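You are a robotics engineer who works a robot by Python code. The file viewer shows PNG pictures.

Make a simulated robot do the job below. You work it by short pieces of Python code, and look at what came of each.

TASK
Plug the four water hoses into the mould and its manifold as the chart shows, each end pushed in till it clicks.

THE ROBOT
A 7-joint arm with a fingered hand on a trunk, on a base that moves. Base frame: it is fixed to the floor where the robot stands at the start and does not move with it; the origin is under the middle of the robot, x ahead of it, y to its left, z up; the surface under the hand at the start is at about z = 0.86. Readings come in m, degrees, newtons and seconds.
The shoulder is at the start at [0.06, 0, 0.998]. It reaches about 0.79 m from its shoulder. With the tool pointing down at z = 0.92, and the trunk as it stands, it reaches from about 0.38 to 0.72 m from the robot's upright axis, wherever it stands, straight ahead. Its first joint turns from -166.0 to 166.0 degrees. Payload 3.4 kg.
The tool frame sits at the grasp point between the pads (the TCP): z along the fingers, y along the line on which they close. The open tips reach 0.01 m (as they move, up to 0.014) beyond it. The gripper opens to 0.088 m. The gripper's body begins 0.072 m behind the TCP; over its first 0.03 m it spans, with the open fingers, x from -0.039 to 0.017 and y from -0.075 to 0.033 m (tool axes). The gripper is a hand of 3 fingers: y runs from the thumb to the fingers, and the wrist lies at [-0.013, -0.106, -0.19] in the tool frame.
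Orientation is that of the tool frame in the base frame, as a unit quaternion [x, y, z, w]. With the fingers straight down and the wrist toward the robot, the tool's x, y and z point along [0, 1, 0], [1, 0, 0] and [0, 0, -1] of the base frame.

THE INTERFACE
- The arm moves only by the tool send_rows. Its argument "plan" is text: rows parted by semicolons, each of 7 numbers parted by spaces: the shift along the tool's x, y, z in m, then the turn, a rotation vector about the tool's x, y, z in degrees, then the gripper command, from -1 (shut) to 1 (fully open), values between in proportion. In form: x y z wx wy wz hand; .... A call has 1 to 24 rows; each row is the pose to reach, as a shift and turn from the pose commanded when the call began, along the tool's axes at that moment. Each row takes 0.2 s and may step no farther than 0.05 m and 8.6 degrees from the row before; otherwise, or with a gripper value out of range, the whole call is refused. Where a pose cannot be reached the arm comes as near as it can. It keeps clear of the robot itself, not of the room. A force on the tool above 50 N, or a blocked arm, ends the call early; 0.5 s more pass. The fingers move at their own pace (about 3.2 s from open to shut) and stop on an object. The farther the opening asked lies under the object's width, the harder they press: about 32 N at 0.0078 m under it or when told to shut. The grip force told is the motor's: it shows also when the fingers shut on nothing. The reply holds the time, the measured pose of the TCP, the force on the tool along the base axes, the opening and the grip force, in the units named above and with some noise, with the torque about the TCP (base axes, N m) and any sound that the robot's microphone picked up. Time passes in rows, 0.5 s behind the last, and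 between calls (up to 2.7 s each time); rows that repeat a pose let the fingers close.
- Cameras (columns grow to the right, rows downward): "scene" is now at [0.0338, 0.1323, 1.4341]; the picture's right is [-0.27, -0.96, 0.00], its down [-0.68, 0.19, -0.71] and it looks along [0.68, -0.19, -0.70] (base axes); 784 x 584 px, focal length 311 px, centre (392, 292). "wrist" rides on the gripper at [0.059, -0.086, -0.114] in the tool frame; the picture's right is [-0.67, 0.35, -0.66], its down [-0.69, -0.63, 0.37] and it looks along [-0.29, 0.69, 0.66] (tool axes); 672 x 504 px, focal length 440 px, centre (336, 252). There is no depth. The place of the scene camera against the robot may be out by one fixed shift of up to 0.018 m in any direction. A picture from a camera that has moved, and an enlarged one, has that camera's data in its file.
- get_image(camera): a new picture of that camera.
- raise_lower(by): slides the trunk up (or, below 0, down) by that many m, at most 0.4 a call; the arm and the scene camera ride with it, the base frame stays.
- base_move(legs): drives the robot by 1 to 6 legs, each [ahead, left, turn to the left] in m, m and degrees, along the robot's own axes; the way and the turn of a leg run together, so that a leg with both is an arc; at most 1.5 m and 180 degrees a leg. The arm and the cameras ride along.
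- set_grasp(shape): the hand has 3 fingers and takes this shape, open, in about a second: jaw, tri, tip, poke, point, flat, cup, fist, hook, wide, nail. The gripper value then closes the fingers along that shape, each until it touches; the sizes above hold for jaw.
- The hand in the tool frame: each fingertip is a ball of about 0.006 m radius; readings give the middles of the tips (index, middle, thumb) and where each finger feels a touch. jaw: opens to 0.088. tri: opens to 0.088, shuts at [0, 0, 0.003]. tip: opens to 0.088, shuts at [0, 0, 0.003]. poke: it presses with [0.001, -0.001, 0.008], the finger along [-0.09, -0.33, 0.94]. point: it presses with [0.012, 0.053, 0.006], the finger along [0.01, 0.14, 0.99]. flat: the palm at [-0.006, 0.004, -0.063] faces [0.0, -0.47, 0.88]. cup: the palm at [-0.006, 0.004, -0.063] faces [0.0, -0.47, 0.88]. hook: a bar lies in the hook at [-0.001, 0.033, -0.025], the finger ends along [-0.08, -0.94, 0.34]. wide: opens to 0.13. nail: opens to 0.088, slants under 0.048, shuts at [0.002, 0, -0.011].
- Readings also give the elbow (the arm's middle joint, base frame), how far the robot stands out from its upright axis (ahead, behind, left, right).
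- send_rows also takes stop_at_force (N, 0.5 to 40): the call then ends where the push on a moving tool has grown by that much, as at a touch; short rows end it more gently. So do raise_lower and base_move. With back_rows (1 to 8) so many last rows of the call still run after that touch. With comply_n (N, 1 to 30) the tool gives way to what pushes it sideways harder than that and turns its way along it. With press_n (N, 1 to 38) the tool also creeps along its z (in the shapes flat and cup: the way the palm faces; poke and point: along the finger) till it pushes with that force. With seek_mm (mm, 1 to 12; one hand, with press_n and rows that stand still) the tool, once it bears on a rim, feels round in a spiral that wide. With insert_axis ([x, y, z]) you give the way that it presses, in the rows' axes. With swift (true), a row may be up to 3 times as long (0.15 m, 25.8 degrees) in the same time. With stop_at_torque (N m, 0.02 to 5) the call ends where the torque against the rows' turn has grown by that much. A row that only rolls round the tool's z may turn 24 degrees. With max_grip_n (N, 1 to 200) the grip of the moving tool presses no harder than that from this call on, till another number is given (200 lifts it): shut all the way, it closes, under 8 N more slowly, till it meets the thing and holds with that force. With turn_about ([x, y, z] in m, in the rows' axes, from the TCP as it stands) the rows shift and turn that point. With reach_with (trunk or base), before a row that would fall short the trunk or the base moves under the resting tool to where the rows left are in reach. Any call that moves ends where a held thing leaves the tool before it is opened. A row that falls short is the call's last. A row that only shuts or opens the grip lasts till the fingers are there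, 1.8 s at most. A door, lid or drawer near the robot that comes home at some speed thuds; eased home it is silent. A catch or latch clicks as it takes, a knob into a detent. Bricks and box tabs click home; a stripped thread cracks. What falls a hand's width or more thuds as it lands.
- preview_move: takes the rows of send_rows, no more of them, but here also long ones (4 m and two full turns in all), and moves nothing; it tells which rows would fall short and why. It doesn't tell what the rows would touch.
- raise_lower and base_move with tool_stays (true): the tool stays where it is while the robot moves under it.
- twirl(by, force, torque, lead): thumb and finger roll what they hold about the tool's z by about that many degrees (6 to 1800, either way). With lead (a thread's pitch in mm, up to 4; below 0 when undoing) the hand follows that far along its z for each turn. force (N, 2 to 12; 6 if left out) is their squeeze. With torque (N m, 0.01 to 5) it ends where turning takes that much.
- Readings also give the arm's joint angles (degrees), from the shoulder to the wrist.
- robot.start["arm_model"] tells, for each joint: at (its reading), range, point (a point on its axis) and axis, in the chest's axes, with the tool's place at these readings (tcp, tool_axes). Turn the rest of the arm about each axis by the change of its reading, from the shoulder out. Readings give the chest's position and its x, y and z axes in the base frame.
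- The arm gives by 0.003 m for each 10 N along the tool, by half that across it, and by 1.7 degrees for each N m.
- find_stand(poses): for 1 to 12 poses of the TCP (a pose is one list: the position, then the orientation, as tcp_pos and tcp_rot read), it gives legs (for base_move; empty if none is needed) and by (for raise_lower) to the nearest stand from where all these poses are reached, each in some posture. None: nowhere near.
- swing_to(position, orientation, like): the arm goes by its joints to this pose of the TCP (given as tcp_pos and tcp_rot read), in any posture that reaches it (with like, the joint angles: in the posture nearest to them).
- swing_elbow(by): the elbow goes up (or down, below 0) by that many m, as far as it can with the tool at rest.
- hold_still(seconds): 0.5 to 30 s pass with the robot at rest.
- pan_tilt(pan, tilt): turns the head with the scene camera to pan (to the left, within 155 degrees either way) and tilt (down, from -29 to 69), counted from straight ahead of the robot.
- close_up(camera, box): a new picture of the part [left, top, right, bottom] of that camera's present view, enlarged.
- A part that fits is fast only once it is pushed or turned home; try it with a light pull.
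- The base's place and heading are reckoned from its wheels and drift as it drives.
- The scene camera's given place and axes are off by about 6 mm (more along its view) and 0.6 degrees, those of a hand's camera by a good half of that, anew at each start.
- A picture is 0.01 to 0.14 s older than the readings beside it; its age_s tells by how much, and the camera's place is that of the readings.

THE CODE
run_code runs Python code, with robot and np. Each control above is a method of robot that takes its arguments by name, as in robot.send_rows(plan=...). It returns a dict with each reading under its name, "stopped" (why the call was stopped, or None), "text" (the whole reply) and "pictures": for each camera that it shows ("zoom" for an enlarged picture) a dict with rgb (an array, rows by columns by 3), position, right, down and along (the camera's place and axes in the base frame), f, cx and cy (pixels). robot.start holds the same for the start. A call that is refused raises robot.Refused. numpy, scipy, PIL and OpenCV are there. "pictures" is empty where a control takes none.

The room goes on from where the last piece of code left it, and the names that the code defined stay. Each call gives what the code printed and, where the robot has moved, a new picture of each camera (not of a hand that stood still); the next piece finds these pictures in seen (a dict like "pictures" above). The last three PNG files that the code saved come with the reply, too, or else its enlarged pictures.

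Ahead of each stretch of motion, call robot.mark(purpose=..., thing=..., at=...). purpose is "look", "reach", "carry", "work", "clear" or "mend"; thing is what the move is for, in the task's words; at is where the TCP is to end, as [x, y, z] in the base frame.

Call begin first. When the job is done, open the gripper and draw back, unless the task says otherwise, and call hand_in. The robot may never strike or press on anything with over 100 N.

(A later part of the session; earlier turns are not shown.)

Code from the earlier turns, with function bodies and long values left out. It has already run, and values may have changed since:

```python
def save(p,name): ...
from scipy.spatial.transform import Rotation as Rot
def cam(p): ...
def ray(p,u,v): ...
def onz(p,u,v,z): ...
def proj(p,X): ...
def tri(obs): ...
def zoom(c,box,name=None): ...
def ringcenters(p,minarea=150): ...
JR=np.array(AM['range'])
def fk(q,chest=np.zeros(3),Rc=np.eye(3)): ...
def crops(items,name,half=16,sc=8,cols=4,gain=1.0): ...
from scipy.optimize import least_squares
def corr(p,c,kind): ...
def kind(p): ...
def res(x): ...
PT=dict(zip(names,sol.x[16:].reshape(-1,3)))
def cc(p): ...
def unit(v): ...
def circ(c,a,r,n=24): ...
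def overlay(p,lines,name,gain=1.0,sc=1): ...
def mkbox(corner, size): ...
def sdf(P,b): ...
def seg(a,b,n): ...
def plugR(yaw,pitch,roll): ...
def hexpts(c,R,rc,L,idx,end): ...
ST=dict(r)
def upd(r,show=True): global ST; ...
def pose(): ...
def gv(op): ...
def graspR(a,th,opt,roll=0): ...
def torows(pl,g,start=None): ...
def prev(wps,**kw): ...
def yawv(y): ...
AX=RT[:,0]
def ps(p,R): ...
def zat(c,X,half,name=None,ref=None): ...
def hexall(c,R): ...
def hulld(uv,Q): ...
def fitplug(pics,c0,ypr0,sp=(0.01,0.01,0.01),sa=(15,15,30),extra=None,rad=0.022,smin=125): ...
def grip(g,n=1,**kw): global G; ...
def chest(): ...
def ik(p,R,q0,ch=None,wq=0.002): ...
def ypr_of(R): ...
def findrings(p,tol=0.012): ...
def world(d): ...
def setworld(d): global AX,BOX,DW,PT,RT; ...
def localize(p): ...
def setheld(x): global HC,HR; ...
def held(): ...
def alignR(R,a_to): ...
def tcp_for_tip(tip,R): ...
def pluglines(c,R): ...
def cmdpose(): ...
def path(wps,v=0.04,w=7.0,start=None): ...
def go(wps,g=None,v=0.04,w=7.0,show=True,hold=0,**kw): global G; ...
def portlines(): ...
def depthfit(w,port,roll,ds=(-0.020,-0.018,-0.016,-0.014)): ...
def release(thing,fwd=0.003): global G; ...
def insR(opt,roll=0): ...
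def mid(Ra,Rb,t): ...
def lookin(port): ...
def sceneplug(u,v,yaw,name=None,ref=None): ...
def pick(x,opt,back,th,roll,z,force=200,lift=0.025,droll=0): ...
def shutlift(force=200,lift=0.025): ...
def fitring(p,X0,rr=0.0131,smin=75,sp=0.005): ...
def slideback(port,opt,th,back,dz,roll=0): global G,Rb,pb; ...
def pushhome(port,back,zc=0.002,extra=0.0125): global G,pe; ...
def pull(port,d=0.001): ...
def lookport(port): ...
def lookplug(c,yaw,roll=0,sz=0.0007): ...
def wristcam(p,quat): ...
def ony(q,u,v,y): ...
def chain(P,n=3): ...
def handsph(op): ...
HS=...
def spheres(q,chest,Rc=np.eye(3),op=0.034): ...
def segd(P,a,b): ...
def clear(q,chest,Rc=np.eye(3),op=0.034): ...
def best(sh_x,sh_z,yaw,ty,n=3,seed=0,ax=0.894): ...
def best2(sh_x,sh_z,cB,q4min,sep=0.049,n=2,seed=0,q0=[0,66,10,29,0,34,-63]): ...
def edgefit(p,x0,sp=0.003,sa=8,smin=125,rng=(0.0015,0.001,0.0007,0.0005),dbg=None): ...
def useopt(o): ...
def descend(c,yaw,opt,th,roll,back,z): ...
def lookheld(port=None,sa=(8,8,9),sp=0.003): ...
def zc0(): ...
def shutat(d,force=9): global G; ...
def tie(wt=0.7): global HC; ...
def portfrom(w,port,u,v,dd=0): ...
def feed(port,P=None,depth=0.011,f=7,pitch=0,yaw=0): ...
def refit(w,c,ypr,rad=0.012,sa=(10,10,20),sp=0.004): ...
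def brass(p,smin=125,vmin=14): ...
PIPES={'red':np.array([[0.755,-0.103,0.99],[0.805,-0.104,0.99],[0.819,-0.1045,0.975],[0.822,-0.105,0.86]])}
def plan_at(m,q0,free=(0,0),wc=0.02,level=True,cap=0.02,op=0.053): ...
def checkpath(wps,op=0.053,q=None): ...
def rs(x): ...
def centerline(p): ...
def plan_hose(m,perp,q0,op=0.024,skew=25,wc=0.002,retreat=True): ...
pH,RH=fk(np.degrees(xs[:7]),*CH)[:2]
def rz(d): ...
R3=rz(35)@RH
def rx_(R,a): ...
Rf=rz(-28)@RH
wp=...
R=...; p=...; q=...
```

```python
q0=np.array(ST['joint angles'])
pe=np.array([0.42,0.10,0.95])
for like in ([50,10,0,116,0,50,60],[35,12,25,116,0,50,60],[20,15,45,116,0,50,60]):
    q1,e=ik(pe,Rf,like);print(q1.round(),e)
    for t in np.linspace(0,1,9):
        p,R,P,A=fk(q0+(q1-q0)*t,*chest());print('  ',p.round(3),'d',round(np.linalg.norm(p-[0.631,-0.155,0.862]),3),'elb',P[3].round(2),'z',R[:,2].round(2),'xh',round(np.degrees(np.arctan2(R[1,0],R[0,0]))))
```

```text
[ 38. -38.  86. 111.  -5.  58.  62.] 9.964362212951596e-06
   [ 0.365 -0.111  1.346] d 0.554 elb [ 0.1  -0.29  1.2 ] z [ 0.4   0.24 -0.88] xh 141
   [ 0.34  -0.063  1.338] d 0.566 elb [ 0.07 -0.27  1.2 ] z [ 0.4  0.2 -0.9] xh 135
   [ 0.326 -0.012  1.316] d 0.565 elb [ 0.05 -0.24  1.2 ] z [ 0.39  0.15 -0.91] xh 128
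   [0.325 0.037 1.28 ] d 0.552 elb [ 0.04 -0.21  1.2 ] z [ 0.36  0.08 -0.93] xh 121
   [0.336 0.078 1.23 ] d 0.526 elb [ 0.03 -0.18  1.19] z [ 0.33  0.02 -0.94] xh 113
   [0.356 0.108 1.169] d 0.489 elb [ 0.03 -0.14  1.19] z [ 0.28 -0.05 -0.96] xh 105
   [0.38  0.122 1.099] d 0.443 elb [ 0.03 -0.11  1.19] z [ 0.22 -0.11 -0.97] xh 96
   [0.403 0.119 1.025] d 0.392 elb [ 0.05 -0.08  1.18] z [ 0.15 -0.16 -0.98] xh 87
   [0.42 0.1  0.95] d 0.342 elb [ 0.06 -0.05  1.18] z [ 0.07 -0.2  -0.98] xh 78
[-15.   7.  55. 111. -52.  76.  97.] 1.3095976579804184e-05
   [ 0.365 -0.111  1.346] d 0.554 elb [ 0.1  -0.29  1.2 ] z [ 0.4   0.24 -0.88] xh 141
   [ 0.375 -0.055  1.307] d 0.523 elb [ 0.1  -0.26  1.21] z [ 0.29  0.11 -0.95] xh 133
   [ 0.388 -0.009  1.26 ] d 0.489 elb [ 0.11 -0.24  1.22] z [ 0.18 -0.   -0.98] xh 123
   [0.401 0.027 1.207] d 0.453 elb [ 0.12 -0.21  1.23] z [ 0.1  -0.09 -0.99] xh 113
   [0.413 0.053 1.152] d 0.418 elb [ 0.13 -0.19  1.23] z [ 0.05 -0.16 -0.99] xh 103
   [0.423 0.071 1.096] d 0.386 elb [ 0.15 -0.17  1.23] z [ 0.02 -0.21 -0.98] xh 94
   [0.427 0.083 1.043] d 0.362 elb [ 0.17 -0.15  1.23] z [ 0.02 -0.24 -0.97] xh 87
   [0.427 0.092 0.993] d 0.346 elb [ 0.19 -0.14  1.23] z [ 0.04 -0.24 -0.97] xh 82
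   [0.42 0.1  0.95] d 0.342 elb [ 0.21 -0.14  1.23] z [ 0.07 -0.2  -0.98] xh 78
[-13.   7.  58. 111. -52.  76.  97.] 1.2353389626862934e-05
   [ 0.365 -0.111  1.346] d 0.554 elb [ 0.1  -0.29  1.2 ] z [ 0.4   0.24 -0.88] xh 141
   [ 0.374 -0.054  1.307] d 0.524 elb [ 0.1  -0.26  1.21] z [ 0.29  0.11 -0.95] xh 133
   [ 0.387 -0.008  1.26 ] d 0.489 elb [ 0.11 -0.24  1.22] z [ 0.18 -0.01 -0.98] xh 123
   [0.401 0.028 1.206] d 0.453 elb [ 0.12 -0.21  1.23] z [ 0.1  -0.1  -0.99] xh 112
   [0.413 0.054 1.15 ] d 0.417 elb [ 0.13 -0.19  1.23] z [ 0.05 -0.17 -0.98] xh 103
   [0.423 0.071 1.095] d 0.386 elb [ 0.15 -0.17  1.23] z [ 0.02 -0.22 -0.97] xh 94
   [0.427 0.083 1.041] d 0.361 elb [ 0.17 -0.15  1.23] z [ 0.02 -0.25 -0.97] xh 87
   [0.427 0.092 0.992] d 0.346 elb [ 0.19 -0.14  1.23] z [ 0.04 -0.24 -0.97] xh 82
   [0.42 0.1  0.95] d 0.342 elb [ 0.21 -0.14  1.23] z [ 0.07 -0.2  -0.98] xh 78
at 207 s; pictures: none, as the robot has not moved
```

```python
def ik3(p,R,q0,j3):
    ch=chest();q0=np.array(q0,float)
    def f(q):
        pp,RR,_,_=fk(q,*ch);return np.r_[(pp-p)*100,Rot.from_matrix(RR.T@R).as_rotvec()*20,(q[2]-j3)*0.1]
    s=least_squares(f,np.clip(q0,JR[:,0]+.1,JR[:,1]-.1),bounds=(JR[:,0],JR[:,1]));return s.x,np.linalg.norm(s.fun[:6])/100
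for j3 in (-40,-20,0,20,40):
    q,e=ik3(pe,Rf,[40-j3,5,j3,111,-30,70,90],j3);print(j3,q.round(),round(e,4))
useopt('B');Ri=insR('B',0) if False else graspR(AX,6,'B',4)
pi_=PT['IN']-0.055*AX
for j3 in (-40,-20,0,20,40):
    q,e=ik3(pi_,Ri,[20,40,j3,70,0,70,130],j3);print('IN',j3,q.round(),round(e,4))
```

```text
-40 [164. -46. -99.  97. -81. 115. 110.] 0.0497
-20 [ 52. -84.  63. 112.  51.  77.  17.] 0.0171
0 [-68.   4.   0. 111. -47.  72.  94.] 0.0
20 [-48.   4.  20. 111. -48.  73.  95.] 0.0
40 [-29.   5.  40. 111. -50.  75.  96.] 0.0
IN -40 [-51.  38. -40.  77. -10.  78. 112.] 0.0
IN -20 [-38.  33. -20.  77. -22.  80. 119.] 0.0
IN 0 [-24.  32.   0.  77. -32.  83. 125.] 0.0
IN 20 [-10.  33.  20.  77. -42.  87. 130.] 0.0
IN 40 [  3.  38.  40.  77. -52.  92. 135.] 0.0
at 207 s; pictures: none, as the robot has not moved
```

```python
pe=np.array([0.405,0.135,0.935])
robot.mark(purpose='carry',thing='blue hose',at=[0.405,0.135,0.874])
wp=[([0.365,-0.08,1.15],rz(30)@RH)]
prev(wp,v=0.03)
r=go(wp,v=0.028,max_grip_n=20)
q0=np.array(ST['joint angles']);q1,e=ik3(pe,Rf,[-68,4,0,111,-47,72,94],0);print(q1.round(),e)
for t in np.linspace(0,1,7):
    p,R,P,A=fk(q0+(q1-q0)*t,*chest());print('  ',p.round(3),'z',R[:,2].round(2))
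```

```text
9 rows: every row is in reach
fingertips at the last pose, as now bent (base frame): [[0.365, -0.072, 1.146], [0.368, -0.089, 1.153], [0.359, -0.087, 1.146]]
time: 210.2 | tcp_pos: [0.3638, -0.0805, 1.1496] | tcp_rot: [0.368, 0.924, 0.017, 0.105] | force: [0.6, 0.2, 0.1] | wrist_torque: [0.0, -0.02, 0.01] | gripper_width: 0.0 | grip_force: 9.0 | fingertips: [[0.0081, 0.0057, 0.0045], [-0.0088, -0.0003, 0.0013], [0.0008, -0.0102, 0.0033]] | joint angles: [-44.8, -51.2, -9.5, 114.8, -8.2, 71.5, -14.9] | elbow: [0.0442, -0.3081, 1.1618] | joints allow a turn about the tool's z of: [0.0, -100.0] | robot x, y, heading: [0.1105, -0.1735, 0.1] | chest position: [0.108, -0.1754, 0.9724]
[-72.  11.   0. 106. -46.  74.  98.] 9.636401057557886e-13
   [ 0.365 -0.082  1.152] z [ 0.2  -0.05 -0.98]
   [ 0.382 -0.048  1.124] z [ 0.05 -0.1  -0.99]
   [ 0.396 -0.012  1.094] z [-0.05 -0.15 -0.99]
   [0.406 0.026 1.059] z [-0.1  -0.18 -0.98]
   [0.411 0.063 1.021] z [-0.09 -0.2  -0.98]
   [0.411 0.1   0.98 ] z [-0.03 -0.21 -0.98]
   [0.405 0.135 0.935] z [ 0.07 -0.2  -0.98]
at 210 s; pictures: scene, wrist
```

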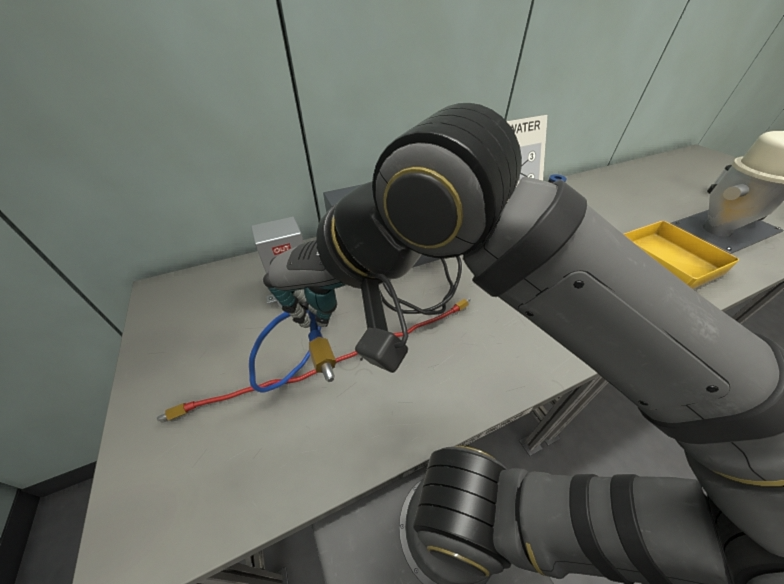

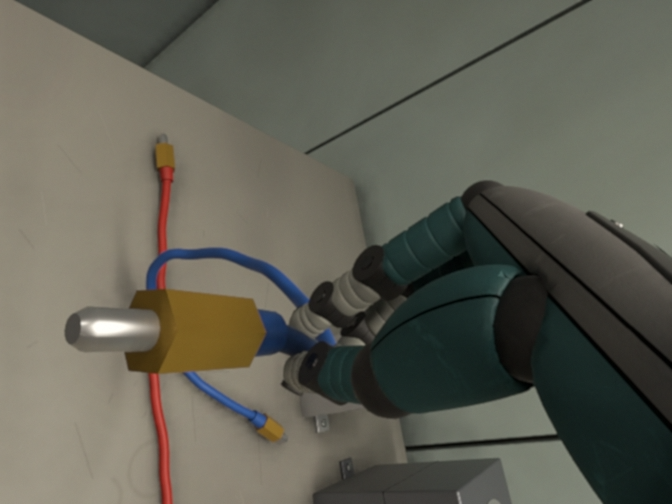

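```python
pe=np.array([0.385,0.15,0.93])
q1,e=ik3(pe,Rf,q1,0)
r=upd(robot.swing_to(position=pe.tolist(),orientation=Rot.from_matrix(Rf).as_quat().tolist(),like=q1.tolist()))
```

```text
time: 214.1 | tcp_pos: [0.386, 0.1503, 0.9298] | tcp_rot: [0.771, 0.628, -0.039, 0.099] | force: [-0.4, -0.1, -0.2] | wrist_torque: [-0.07, -0.03, 0.01] | gripper_width: 0.0 | grip_force: 8.8 | fingertips: [[0.0043, 0.0057, 0.005], [-0.0088, -0.0028, -0.0003], [-0.0026, -0.0083, 0.0046]] | joint angles: [-72.0, 13.0, 3.7, 104.0, -45.7, 76.9, 100.0] | elbow: [0.1982, -0.0885, 1.2178] | robot x, y, heading: [0.1105, -0.1735, 0.1] | chest position: [0.1089, -0.1744, 0.971]
at 214 s; pictures: scene, wrist
```

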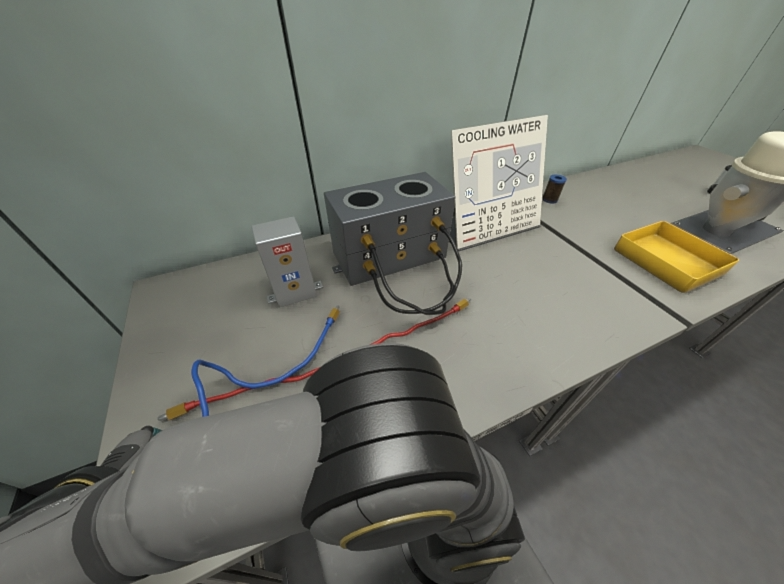

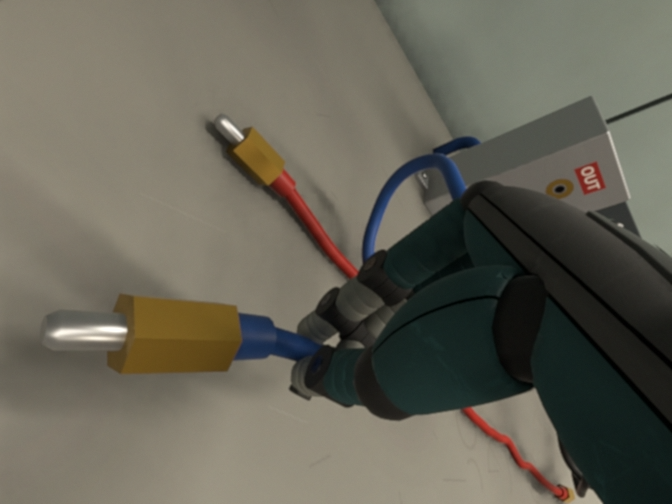

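```python
r=go([([0.385,0.15,0.877],Rf)],v=0.014,max_grip_n=20,show=False)
robot.mark(purpose='reach',thing='blue hose',at=[0.37,0.20,0.873])
st=cmdpose();G=gv(0.034)
upd(robot.send_rows(plan=torows([(st[0]+[0,0,0.001],st[1])]*3,G,st)),False)
r=go([([0.385,0.165,0.915],rz(8)@Rf)],v=0.02)
```

```text
time: 218.5 | tcp_pos: [0.3845, 0.1646, 0.9143] | tcp_rot: [0.726, 0.679, -0.031, 0.104] | force: [0.7, 0.1, 0.8] | wrist_torque: [0.02, 0.0, 0.01] | gripper_width: 0.0345 | grip_force: 0.1 | fingertips: [[0.0048, 0.0234, 0.0032], [-0.0088, 0.0233, 0.0044], [0.0003, -0.024, 0.0027]] | joint angles: [-71.8, 13.4, 4.8, 106.4, -48.9, 70.8, 97.9] | elbow: [0.1952, -0.0865, 1.2182] | joints allow a turn about the tool's z of: [80.0, -210.0] | robot x, y, heading: [0.1105, -0.1735, 0.1] | chest position: [0.1089, -0.1745, 0.971]
at 219 s; pictures: scene, wrist
```

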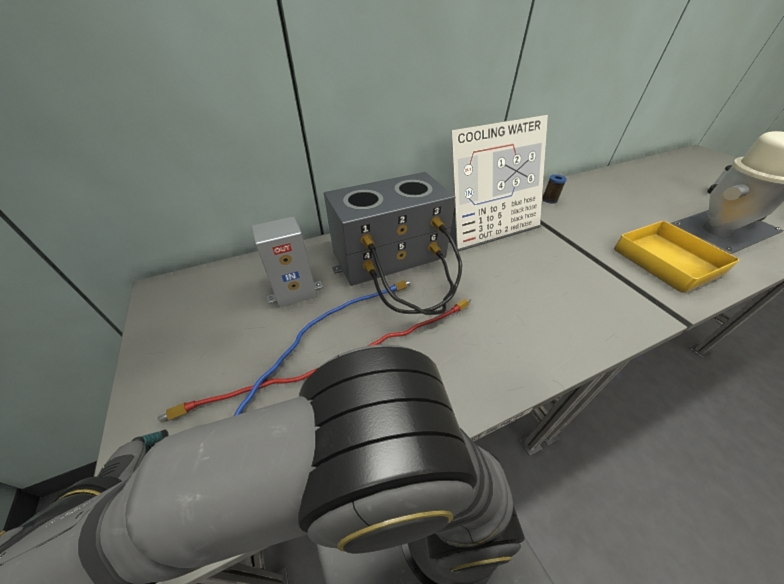

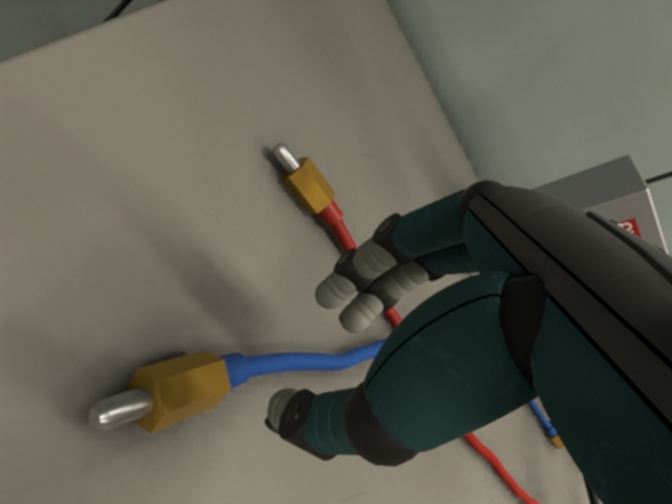

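```python
s=zoom('scene',[280,240,480,390],'b.png')
x1=lookplug(onz(cc(seen['wrist']),180,390,0.8695),135)
```

```text
edges 219 inliers 218 sd [0.1 0.1 0.1 0.1 0.1 0.2]
edges 219 inliers 218 sd [0.1 0.1 0.1 0.1 0.1 0.1]
plug on table [  0.3652   0.1801   0.8697 139.5085   0.1615   0.0367]
at 219 s; pictures: b.png, a.png
```

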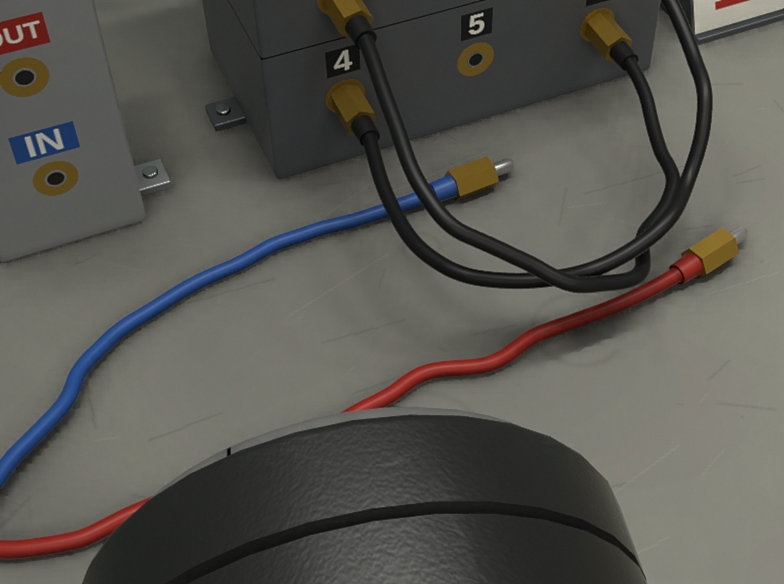

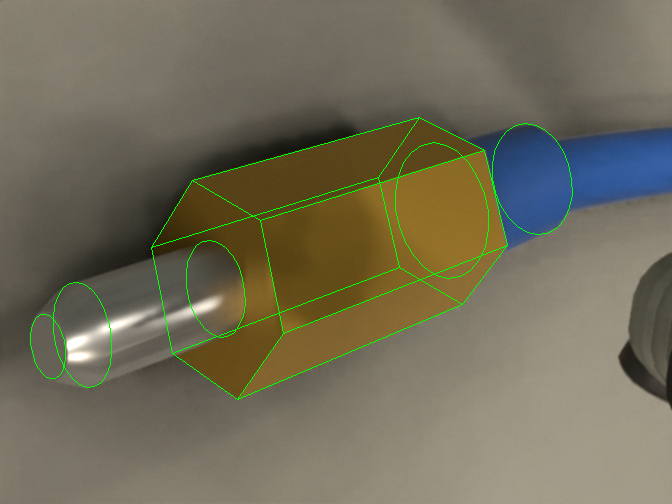

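```python
HP=np.array([onz(cc(s),u,v,0.8655) for u,v in [(475,177),(435,192),(380,212),(320,230),(280,243),(240,265),(180,290),(120,330),(80,372),(5,470)]])
print(HP.round(3)); d=np.diff(HP,axis=0);print(np.degrees(np.arctan2(d[:,1],d[:,0])).round())
print('black',[onz(cc(s),u,v,z).round(3) for u,v,z in [(370,140,.91),(385,200,.9),(430,258,.885),(520,281,.88),(600,285,.88)]])
print('red',[onz(cc(s),u,v,.866).round(3) for u,v in [(713,248),(600,310),(450,368),(350,408)]])
for h in (100,110,120):
    Rg=rz(h-106)@RH;pg=np.array([0.632,-0.185,0.872])
    q,e=ik3(pg,Rg,[0,20,0,100,0,60,20],0);c=clear(q,*chest(),op=0.034)[2];print(h,q.round(),{k:round(v,4) for k,v in sorted(c.items(),key=lambda kv:kv[1])[:3]})
```

```text
[[ 0.626 -0.325  0.866]
 [ 0.625 -0.297  0.866]
 [ 0.624 -0.258  0.866]
 [ 0.625 -0.219  0.866]
 [ 0.626 -0.193  0.866]
 [ 0.619 -0.165  0.866]
 [ 0.616 -0.127  0.866]
 [ 0.601 -0.088  0.866]
 [ 0.582 -0.06   0.866]
 [ 0.537 -0.011  0.866]]
[ 93.  92.  87.  89. 103.  95. 110. 125. 132.]
black [array([ 0.641, -0.261,  0.91 ]), array([ 0.6  , -0.252,  0.9  ]), array([ 0.559, -0.262,  0.885]), array([ 0.525, -0.303,  0.88 ]), array([ 0.503, -0.342,  0.88 ])]
red [array([ 0.508, -0.426,  0.866]), array([ 0.496, -0.34 ,  0.866]), array([ 0.496, -0.244,  0.866]), array([ 0.495, -0.184,  0.866])]
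100 [  2.   9.   0. 121.   7.   6. -23.] {('fing', 'mould'): 0.026, ('palm', 'p1'): 0.03, ('l6', 'p1'): 0.0305}
110 [  6.  10.   0. 120.  57.  12. -82.] {('l6', 'p1'): 0.0211, ('palm', 'p1'): 0.0227, ('fing', 'mould'): 0.0314}
120 [  9.  12.   0. 118.  64.  21. -98.] {('l6', 'p1'): 0.0119, ('palm', 'p1'): 0.016, ('fing', 'man'): 0.0314}
at 219 s; pictures: none, as the robot has not moved
```

```python
RP=rx_(rz(-8)@RH,9)
print(RP.round(2))
wp=[([0.50,0.08,0.965],rx_(rz(-15)@RH,4)),([0.585,-0.07,0.96],RP),([0.622,-0.193,0.915],RP)]
cl=checkpath(wp,op=0.034);prev(wp)
if cl>0.012:
    robot.mark(purpose='mend',thing='blue hose',at=[0.625,-0.195,0.871])
    r=go(wp,v=0.04)
```

```text
[[-0.13  0.99 -0.02]
 [ 0.97  0.13 -0.19]
 [-0.18 -0.05 -0.98]]
worst (0.021, ('fing', 'mould'), array([ 0.622, -0.193,  0.915])) end q [-25.   7. -28. 112.   1.  26. -13.]
14 rows: every row is in reach
fingertips at the last pose, as now bent (base frame): [[0.646, -0.185, 0.909], [0.648, -0.198, 0.91], [0.6, -0.196, 0.912]]
time: 222.2 | tcp_pos: [0.6216, -0.1914, 0.9145] | tcp_rot: [0.657, 0.748, -0.078, 0.052] | force: [0.2, 0.3, 0.0] | wrist_torque: [0.03, 0.0, -0.01] | gripper_width: 0.0345 | grip_force: 0.0 | fingertips: [[0.0048, 0.0234, 0.0032], [-0.0088, 0.0233, 0.0044], [0.0003, -0.024, 0.0027]] | joint angles: [-22.2, 7.5, -24.8, 111.5, -0.2, 26.2, -12.4] | elbow: [0.2347, -0.1648, 1.225] | joints allow a turn about the tool's z of: [0.0, -130.0] | robot x, y, heading: [0.1105, -0.1735, 0.1] | chest position: [0.1092, -0.1757, 0.9707]
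at 222 s; pictures: scene, wrist
```

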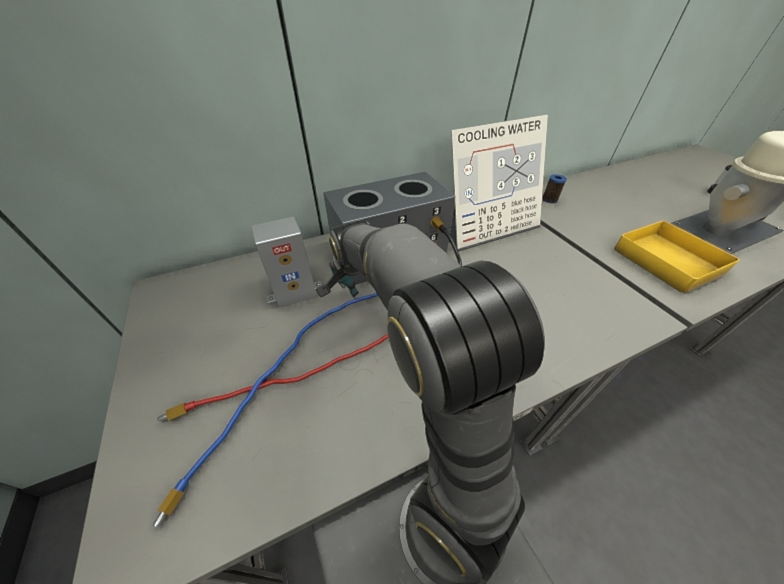

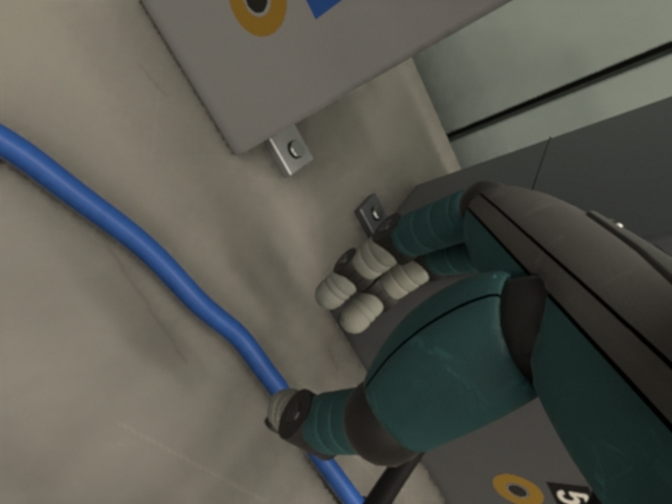

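```python
for u,v in [(100,212),(190,295),(235,332),(255,357),(275,385),(322,462),(350,498)]:
    print(u,v,onz(cc(seen['wrist']),u,v,0.8655).round(4))
```

```text
100 212 [ 0.6129 -0.119   0.8655]
190 295 [ 0.6212 -0.1618  0.8655]
235 332 [ 0.6275 -0.1861  0.8655]
255 357 [ 0.6282 -0.2007  0.8655]
275 385 [ 0.628  -0.217   0.8655]
322 462 [ 0.624  -0.2622  0.8655]
350 498 [ 0.6246 -0.289   0.8655]
at 222 s; pictures: none, as the robot has not moved
```

```python
def ry_(R,a): return R@Rot.from_rotvec([0,np.radians(a),0]).as_matrix()
Rg=ry_(rx_(rz(-2)@RP,-2),5)
print(Rg.round(2))
pg=np.array([0.628,-0.195,0.8705])
wp=[(pg+[0,0,0.016],Rg),(pg,Rg)]
cl=checkpath(wp,op=0.034)
print([(pg+Rg@t).round(4) for t in np.array(ST['fingertips'])])
```

```text
[[-0.1   1.   -0.  ]
 [ 0.99  0.1  -0.1 ]
 [-0.1  -0.01 -1.  ]]
worst (0.0128, ('fing', 'mould'), array([ 0.628, -0.195,  0.87 ])) end q [-14.  12. -19. 115.  17.  18. -25.]
[array([ 0.6508, -0.1882,  0.8665]), array([ 0.652 , -0.2018,  0.8666]), array([ 0.6041, -0.1973,  0.8681])]
at 222 s; pictures: none, as the robot has not moved
```

```python
pg[2]=0.871
r=go([(pg+[0,0,0.016],Rg),(pg,Rg)],v=0.013,w=5,g=gv(0.026))
st=cmdpose();G=-1
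r=upd(robot.send_rows(plan=torows([(st[0],st[1])]*3,G,st),max_grip_n=20))
```

```text
time: 223.8 | tcp_pos: [0.6274, -0.1949, 0.8713] | tcp_rot: [0.67, 0.74, -0.039, 0.033] | force: [1.2, 0.0, 0.1] | wrist_torque: [0.02, 0.01, -0.01] | gripper_width: 0.0255 | grip_force: 0.1 | fingertips: [[0.0052, 0.019, 0.0023], [-0.0093, 0.0188, 0.0032], [0.0005, -0.0202, 0.0036]] | joint angles: [-18.7, 12.5, -24.1, 114.8, 19.0, 17.9, -27.0] | elbow: [0.2565, -0.1579, 1.2211] | joints allow a turn about the tool's z of: [0.0, -140.0] | robot x, y, heading: [0.1105, -0.1735, 0.1] | chest position: [0.1092, -0.1757, 0.9707]
time: 226.0 | tcp_pos: [0.628, -0.1952, 0.8748] | tcp_rot: [0.672, 0.739, -0.038, 0.034] | force: [-0.8, -1.5, 7.0] | mean force: [0.16, -0.08, 3.45] | wrist_torque: [0.01, 0.01, -0.02] | gripper_width: 0.0 | grip_force: 19.7 | fingertips: [[0.0061, 0.0067, 0.0037], [-0.0076, 0.0062, 0.0045], [0.0025, -0.0057, 0.0043]] | joint angles: [-18.8, 12.2, -24.4, 114.6, 18.5, 18.2, -26.6] | elbow: [0.2528, -0.1579, 1.2202] | joints allow a turn about the tool's z of: [0.0, -140.0] | robot x, y, heading: [0.1104, -0.1735, 0.1] | chest position: [0.1066, -0.1741, 0.9705]
at 226 s; pictures: scene, wrist
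```

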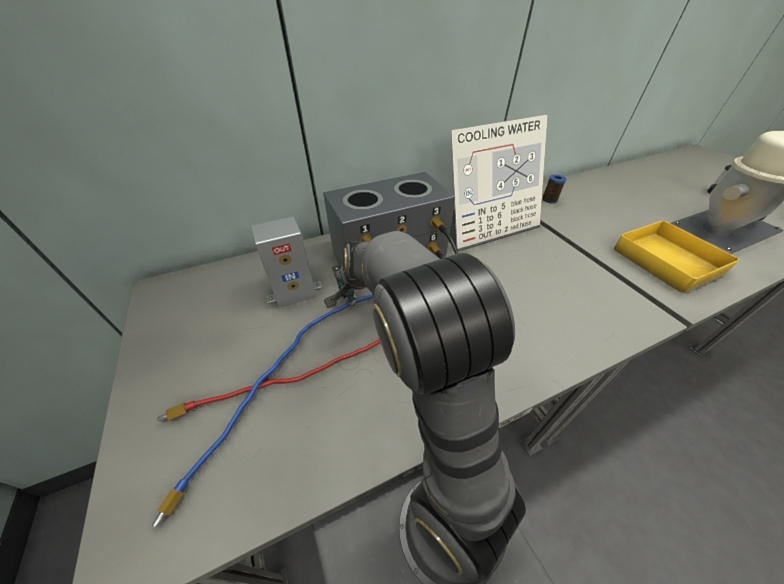

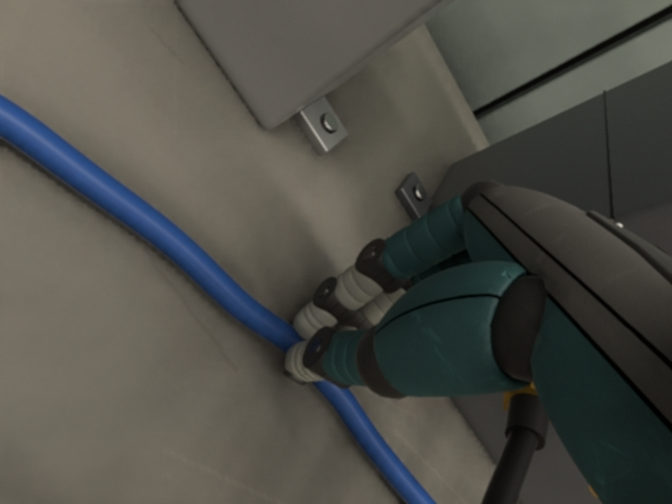

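```python
st=cmdpose();G=gv(0.02)
r=upd(robot.send_rows(plan=torows([(st[0]+[0,0,0.0005],st[1])]*2,G,st)))
r=go([(st[0]+[0,0,-0.004],None)],v=0.0012,stop_at_force=3)
print(r['text'])
```

```text
time: 228.1 | tcp_pos: [0.6289, -0.1954, 0.8713] | tcp_rot: [0.671, 0.739, -0.039, 0.033] | force: [0.2, 0.1, 0.4] | wrist_torque: [-0.01, -0.02, 0.0] | gripper_width: 0.0232 | grip_force: 0.0 | fingertips: [[0.004, 0.0158, 0.0029], [-0.0093, 0.0158, 0.003], [-0.0004, -0.017, 0.0017]] | joint angles: [-18.4, 12.6, -24.0, 114.5, 19.1, 18.1, -27.2] | elbow: [0.2571, -0.1583, 1.2165] | joints allow a turn about the tool's z of: [0.0, -140.0] | robot x, y, heading: [0.1105, -0.1735, 0.1] | chest position: [0.1088, -0.175, 0.9704]
time: 229.5 | tcp_pos: [0.6288, -0.1958, 0.8707] | tcp_rot: [0.672, 0.739, -0.038, 0.033] | force: [0.1, -0.7, 2.4] | wrist_torque: [0.01, -0.06, 0.0] | gripper_width: 0.0219 | grip_force: 0.0 | fingertips: [[0.0049, 0.0144, 0.0026], [-0.0093, 0.0158, 0.003], [-0.0004, -0.017, 0.0017]] | touch: [[0.0082, 0.0164, 0.0099], -, -] | joint angles: [-18.0, 12.7, -23.7, 114.6, 19.5, 17.9, -27.6] | elbow: [0.2571, -0.1583, 1.2165] | joints allow a turn about the tool's z of: [0.0, -140.0] | robot x, y, heading: [0.1105, -0.1735, 0.1] | chest position: [0.1086, -0.175, 0.9704] | stopped in row 4: the force on the tool changed by as much as was asked; the commanded pose now lies on the row's line, as far along as the tool got
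STOPPED stopped in row 4: the force on the tool changed by as much as was asked; the commanded pose now lies on the row's line, as far along as the tool got
time: 229.5
tcp_pos: [0.6288, -0.1958, 0.8707]
tcp_rot: [0.672, 0.739, -0.038, 0.033]
force: [0.1, -0.7, 2.4]
wrist_torque: [0.01, -0.06, 0.0]
gripper_width: 0.0219
grip_force: 0.0
shape: jaw
fingertips: [[0.0049, 0.0144, 0.0026], [-0.0093, 0.0158, 0.003], [-0.0004, -0.017, 0.0017]]
touch: [[0.0082, 0.0164, 0.0099], -, -]
joint angles: [-18.0, 12.7, -23.7, 114.6, 19.5, 17.9, -27.6]
elbow: [0.2571, -0.1583, 1.2165]
joints allow a turn about the tool's z of: [0.0, -140.0]
trunk travel left (down, up): [-0.444, 0.146]
robot x, y, heading: [0.1105, -0.1735, 0.1]
stands out: [0.57, 0.276, 0.265, 0.265]
chest position: [0.1086, -0.175, 0.9704]
chest axes: [[1.0, -0.0019, 0.0005], [0.0019, 1.0, -0.0005], [-0.0005, 0.0005, 1.0]]
head pan, tilt: [-25.0, 45.0]
stopped in row 4: the force on the tool changed by as much as was asked; the commanded pose now lies on the row's line, as far along as the tool got
at 229 s; pictures: scene, wrist
```

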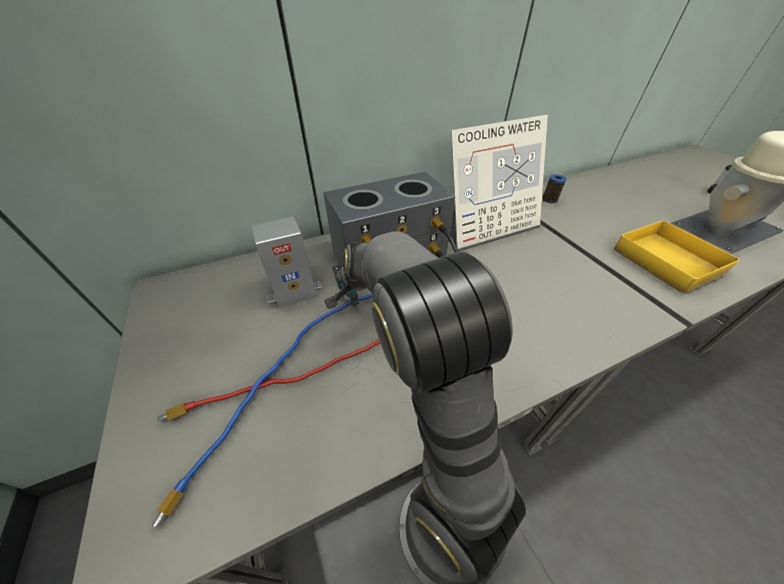

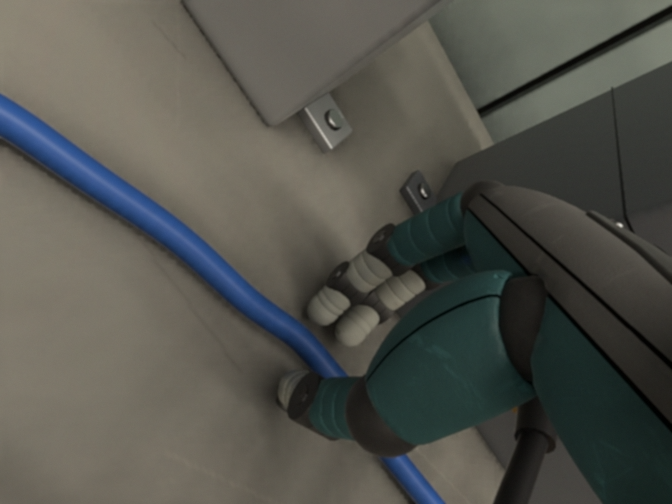

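```python
st=cmdpose();G=-1
r=upd(robot.send_rows(plan=torows([(st[0],st[1])]*5,G,st),max_grip_n=7))
zoom('wrist',[230,270,410,430],'a.png');
```

```text
time: 231.8 | tcp_pos: [0.6295, -0.1962, 0.8722] | tcp_rot: [0.672, 0.739, -0.037, 0.034] | force: [2.6, 0.0, 6.7] | mean force: [1.94, 0.27, 5.73] | wrist_torque: [0.01, 0.01, -0.04] | gripper_width: 0.0 | grip_force: 7.0 | fingertips: [[0.0058, 0.0032, 0.0046], [-0.0093, 0.003, 0.0045], [0.0014, -0.0104, 0.0039]] | joint angles: [-18.2, 12.8, -23.9, 114.1, 19.3, 18.2, -27.3] | elbow: [0.2571, -0.1583, 1.2165] | joints allow a turn about the tool's z of: [0.0, -140.0] | robot x, y, heading: [0.1105, -0.1735, 0.1] | chest position: [0.1085, -0.1749, 0.9704]
at 232 s; pictures: scene, wrist, a.png
```

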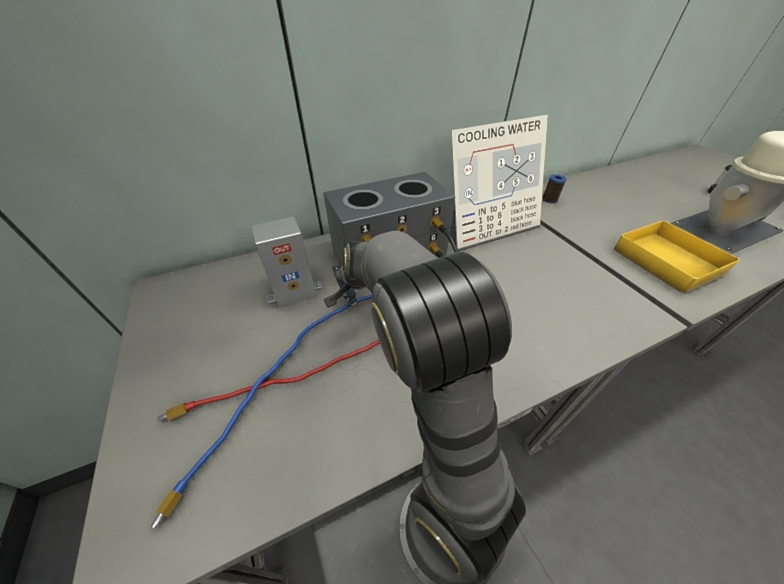

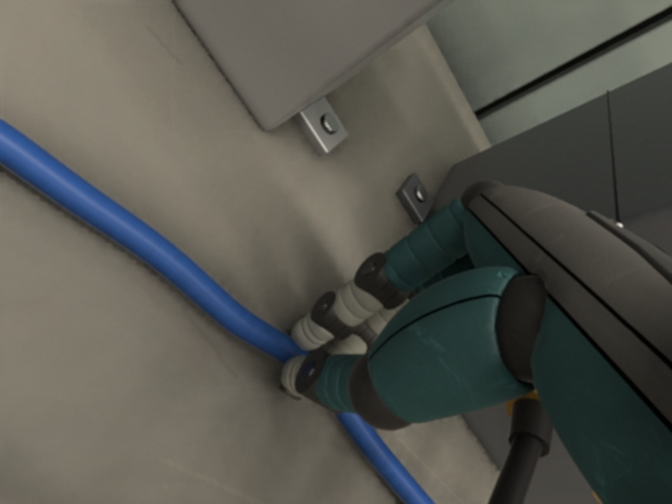

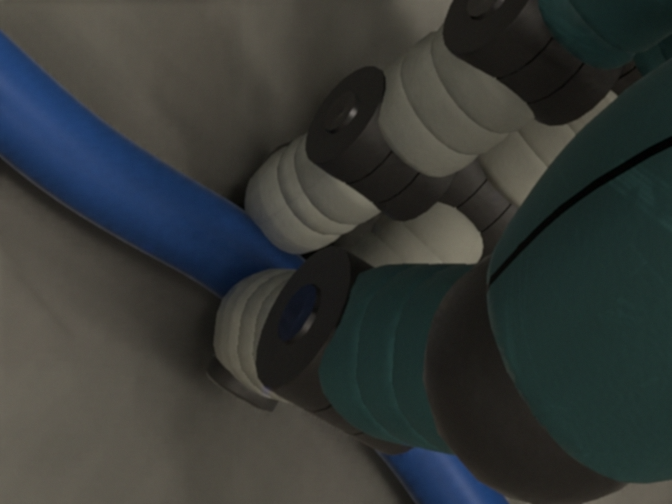

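```python
r=go([([0.627,-0.193,0.882],None),([0.625,-0.165,0.905],rx_(Rg,3))],v=0.008,max_grip_n=7)
```

```text
time: 233.7 | tcp_pos: [0.6252, -0.1638, 0.9052] | tcp_rot: [0.671, 0.739, -0.057, 0.015] | force: [0.5, 0.3, -1.2] | wrist_torque: [0.01, -0.01, 0.02] | gripper_width: 0.0 | grip_force: 7.0 | fingertips: [[0.0058, 0.0032, 0.0046], [-0.0093, 0.0021, 0.0032], [0.0006, -0.0121, 0.0038]] | joint angles: [-27.4, 10.2, -28.3, 110.2, 6.4, 27.3, -11.4] | elbow: [0.241, -0.1571, 1.2205] | joints allow a turn about the tool's z of: [0.0, -120.0] | robot x, y, heading: [0.1105, -0.1735, 0.1] | chest position: [0.1088, -0.1749, 0.9704]
at 234 s; pictures: scene, wrist
```

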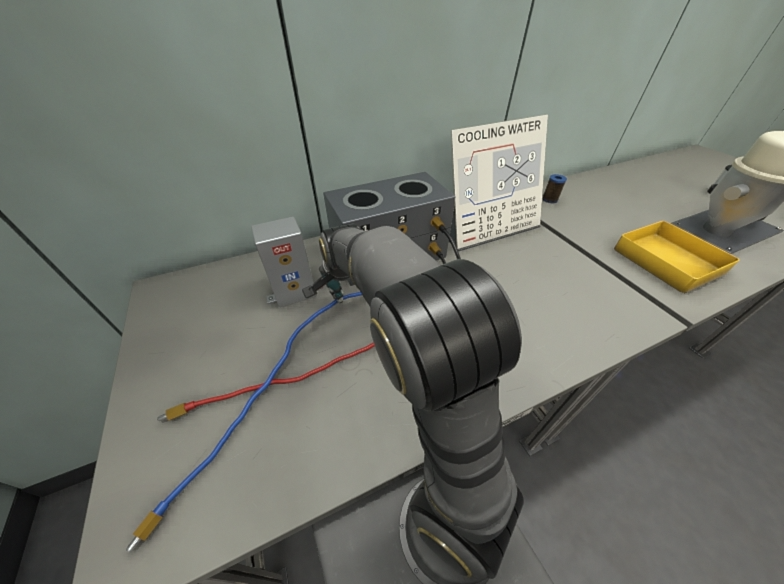

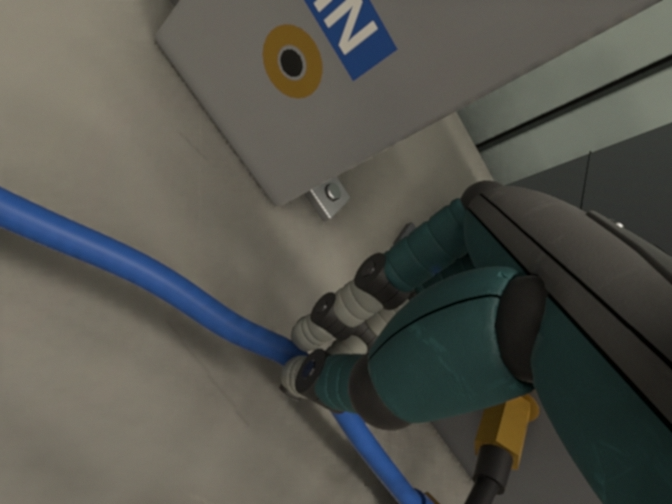

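```python
Rq=rx_(Rg,10)
r=go([([0.622,-0.135,0.925],rx_(Rg,6)),([0.61,-0.108,0.965],Rq)],v=0.012,max_grip_n=7)
wp=[([0.52,-0.12,1.0],rx_(Rg,16)),([0.45,-0.18,0.985],rx_(Rg,18)),([0.435,-0.25,0.90],rx_(Rg,16))]
q=np.array(ST['joint angles'])
for i,(p,R) in enumerate(path(wp,v=0.01,w=3)):
    q,e=ik(p,R,q,wq=0.004)
    if i%3==0: print(p.round(2),q.round(),round(e,4))
```

```text
time: 236.0 | tcp_pos: [0.6106, -0.1091, 0.9651] | tcp_rot: [0.672, 0.733, -0.098, -0.029] | force: [-0.1, 0.2, -0.3] | wrist_torque: [-0.01, -0.02, -0.05] | gripper_width: 0.0 | grip_force: 3.3 | fingertips: [[0.0051, -0.0006, 0.0022], [-0.0091, 0.0001, 0.0028], [-0.0008, -0.006, 0.0018]] | joint angles: [-35.3, 8.9, -27.6, 98.0, -2.8, 48.0, 3.5] | elbow: [0.2359, -0.1497, 1.2247] | joints allow a turn about the tool's z of: [110.0, -110.0] | robot x, y, heading: [0.1105, -0.1735, 0.1] | chest position: [0.1088, -0.1748, 0.9704]
[ 0.6  -0.11  0.97] [-36.   7. -28.  99.  -4.  49.   4.] 0.0
[ 0.58 -0.11  0.98] [-37.   1. -27. 102.  -8.  53.   7.] 0.0
[ 0.55 -0.11  1.  ] [-38.  -4. -26. 105. -11.  58.   9.] 0.0
[ 0.52 -0.12  1.  ] [-38.  -9. -25. 108. -13.  61.  11.] 0.0
[ 0.49 -0.13  1.  ] [-37. -15. -24. 114. -16.  62.  12.] 0.0
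[ 0.47 -0.15  0.99] [-36. -22. -24. 120. -18.  63.  11.] 0.0
[ 0.45 -0.18  0.99] [-34. -26. -25. 124. -19.  63.   9.] 0.0
[ 0.44 -0.2   0.97] [-32. -29. -27. 127. -21.  61.   6.] 0.0
[ 0.44 -0.21  0.95] [-31. -30. -30. 131. -22.  57.   4.] 0.0
[ 0.44 -0.23  0.93] [-30. -30. -35. 135. -24.  51.   1.] 0.0
[ 0.44 -0.25  0.9 ] [-29. -29. -40. 139. -25.  45.  -2.] 0.0
at 236 s; pictures: scene, wrist
```

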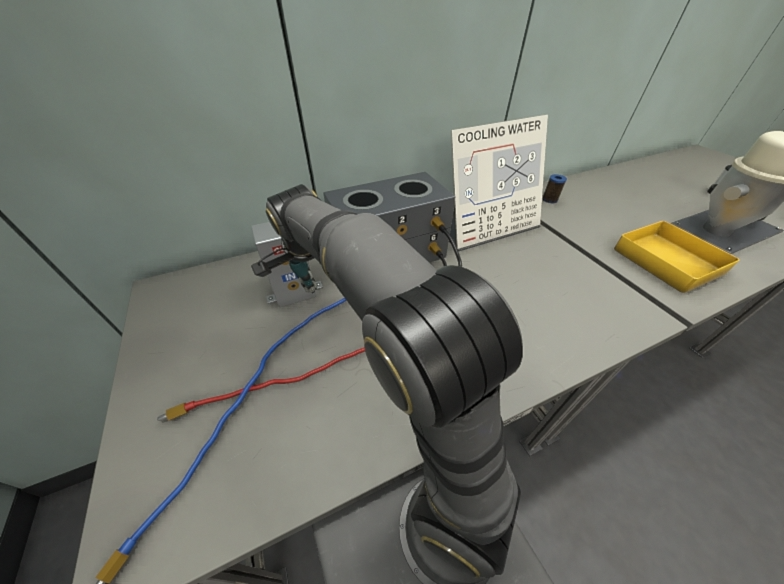

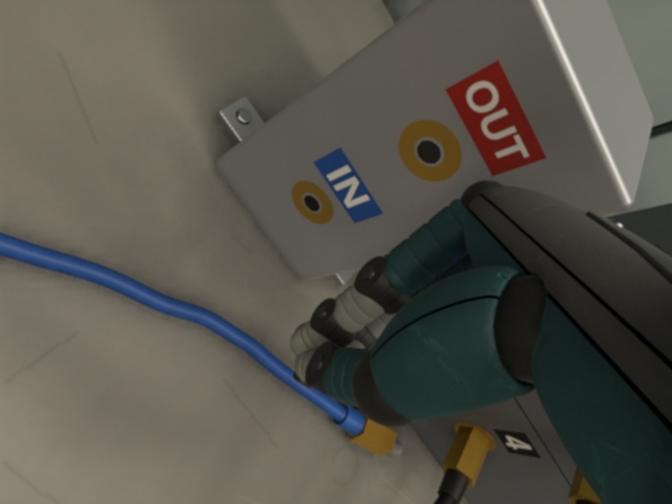

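```python
xt=lookplug(onz(cc(seen['wrist']),374,436,0.8695),-85)
print(onz(cc(seen['scene']),112,566,0.8695))
print({k:np.round(v,3).tolist() for k,v in PIPES.items()})
```

```text
edges 118 inliers 113 sd [0.1 0.2 0.2 0.2 0.2 0.4]
edges 119 inliers 116 sd [0.2 0.4 0.4 0.1 0.3 0.2]
plug on table [  0.651   -0.2253   0.8696 -74.0818   0.1105  -0.2704]
[0.3192 0.2464 0.8695]
{'red': [[0.755, -0.103, 0.99], [0.805, -0.104, 0.99], [0.819, -0.104, 0.975], [0.822, -0.105, 0.86]], 'p1': [[0.68, -0.262, 0.99], [0.63, -0.26, 0.987], [0.56, -0.24, 0.93]], 'p4': [[0.68, -0.262, 0.915], [0.63, -0.26, 0.913], [0.56, -0.27, 0.88]]}
at 236 s; pictures: a.png
```

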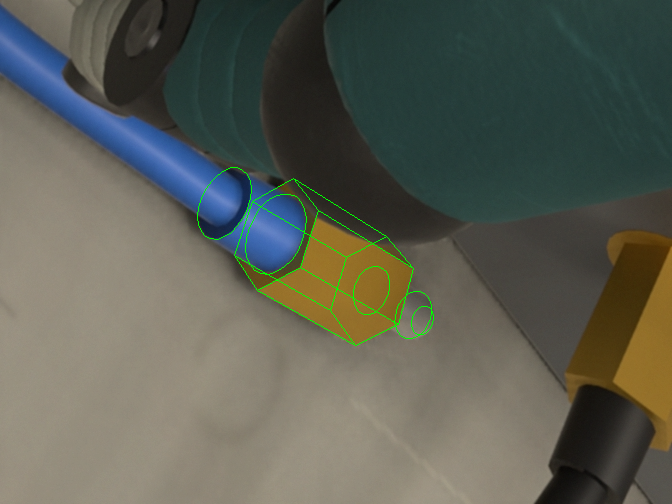

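```python
c=xt[:3];yaw=xt[3]
for dy in (0,8):
  for th in (12,16,20):
    for roll in (-4,0,5):
        aH=yawv(yaw+dy);Rg=graspR(aH,th,'A',roll);pg=np.r_[(c-0.004*aH)[:2],0.873]
        q,e=ik3(pg,Rg,ST['joint angles'],-20);cl=clear(q,*chest(),op=0.030)[2]
        print(dy,th,roll,q.round(),{k:round(v,4) for k,v in sorted(cl.items(),key=lambda kv:kv[1])[:3]})
print(HS.round(3))
```

```text
0 12 -4 [-11.  18. -20. 106.  23.  24. -45.] {('fing', 'mould'): -0.0098, ('l6', 'p1'): 0.0017, ('palm', 'mould'): 0.002}
0 12 0 [-11.  16. -20. 110.  33.  19. -55.] {('fing', 'mould'): -0.0099, ('palm', 'p1'): 0.0001, ('l6', 'p1'): 0.0013}
0 12 5 [-10.  14. -20. 115.  54.  14. -76.] {('fing', 'mould'): -0.0089, ('palm', 'p1'): -0.0041, ('l6', 'p1'): 0.0012}
0 16 -4 [-13.  17. -20. 108.  14.  20. -38.] {('fing', 'mould'): -0.0085, ('palm', 'mould'): 0.0047, ('l6', 'p1'): 0.0077}
0 16 0 [-13.  15. -20. 112.  23.  15. -46.] {('fing', 'mould'): -0.0089, ('palm', 'p1'): 0.0062, ('l6', 'p1'): 0.0063}
0 16 5 [-12.  14. -20. 116.  48.  10. -71.] {('fing', 'mould'): -0.0076, ('palm', 'p1'): 0.0021, ('l6', 'p1'): 0.0049}
0 20 -4 [-15.  16. -20. 109.   2.  18. -28.] {('fing', 'mould'): -0.0077, ('palm', 'mould'): 0.0083, ('l6', 'p1'): 0.0138}
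0 20 0 [-14.  15. -20. 113.   7.  12. -32.] {('fing', 'mould'): -0.0075, ('palm', 'mould'): 0.0118, ('l6', 'p1'): 0.0118}
0 20 5 [-14.  13. -20. 117.  30.   5. -55.] {('fing', 'mould'): -0.0072, ('palm', 'p1'): 0.0081, ('l6', 'p1'): 0.0095}
8 12 -4 [ -9.  18. -20. 106.  35.  27. -64.] {('fing', 'mould'): -0.0068, ('l6', 'p1'): -0.0028, ('palm', 'p1'): -0.0001}
8 12 0 [ -8.  17. -20. 109.  45.  24. -74.] {('fing', 'mould'): -0.0061, ('palm', 'p1'): -0.0045, ('l6', 'p1'): -0.0023}
8 12 5 [ -7.  15. -20. 113.  63.  21. -92.] {('palm', 'p1'): -0.0098, ('fing', 'mould'): -0.0059, ('l6', 'p1'): -0.0011}
8 16 -4 [-11.  17. -20. 108.  29.  23. -60.] {('fing', 'mould'): -0.0062, ('l6', 'p1'): 0.0025, ('palm', 'p1'): 0.0053}
8 16 0 [-10.  16. -20. 111.  42.  19. -73.] {('fing', 'mould'): -0.0056, ('palm', 'p1'): 0.001, ('l6', 'p1'): 0.0012}
8 16 5 [ -9.  14. -20. 115.  64.  16. -95.] {('fing', 'mould'): -0.0045, ('palm', 'p1'): -0.0041, ('l6', 'p1'): 0.0006}
8 20 -4 [-13.  16. -20. 110.  22.  18. -55.] {('fing', 'mould'): -0.0052, ('l6', 'p1'): 0.008, ('palm', 'p1'): 0.0107}
8 20 0 [-12.  15. -20. 113.  37.  14. -69.] {('fing', 'mould'): -0.0049, ('l6', 'p1'): 0.0058, ('palm', 'p1'): 0.0065}
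8 20 5 [-11.  13. -20. 117.  68.  11. -99.] {('fing', 'mould'): -0.004, ('palm', 'p1'): 0.0015, ('l6', 'p1'): 0.0037}
[[ 0.003  0.018 -0.072  0.012]
 [ 0.003  0.009 -0.077  0.013]
 [ 0.003 -0.001 -0.081  0.015]
 [ 0.004 -0.01  -0.086  0.016]
 [ 0.003 -0.018 -0.09   0.017]
 [ 0.002 -0.027 -0.094  0.018]
 [ 0.001 -0.035 -0.098  0.019]
 [-0.012  0.018 -0.072  0.012]
 [-0.013  0.009 -0.077  0.013]
 [-0.014 -0.001 -0.081  0.015]
 [-0.014 -0.01  -0.086  0.016]
 [-0.015 -0.018 -0.09   0.017]
 [-0.016 -0.027 -0.094  0.018]
 [-0.017 -0.035 -0.098  0.019]]
at 236 s; pictures: none, as the robot has not moved
```

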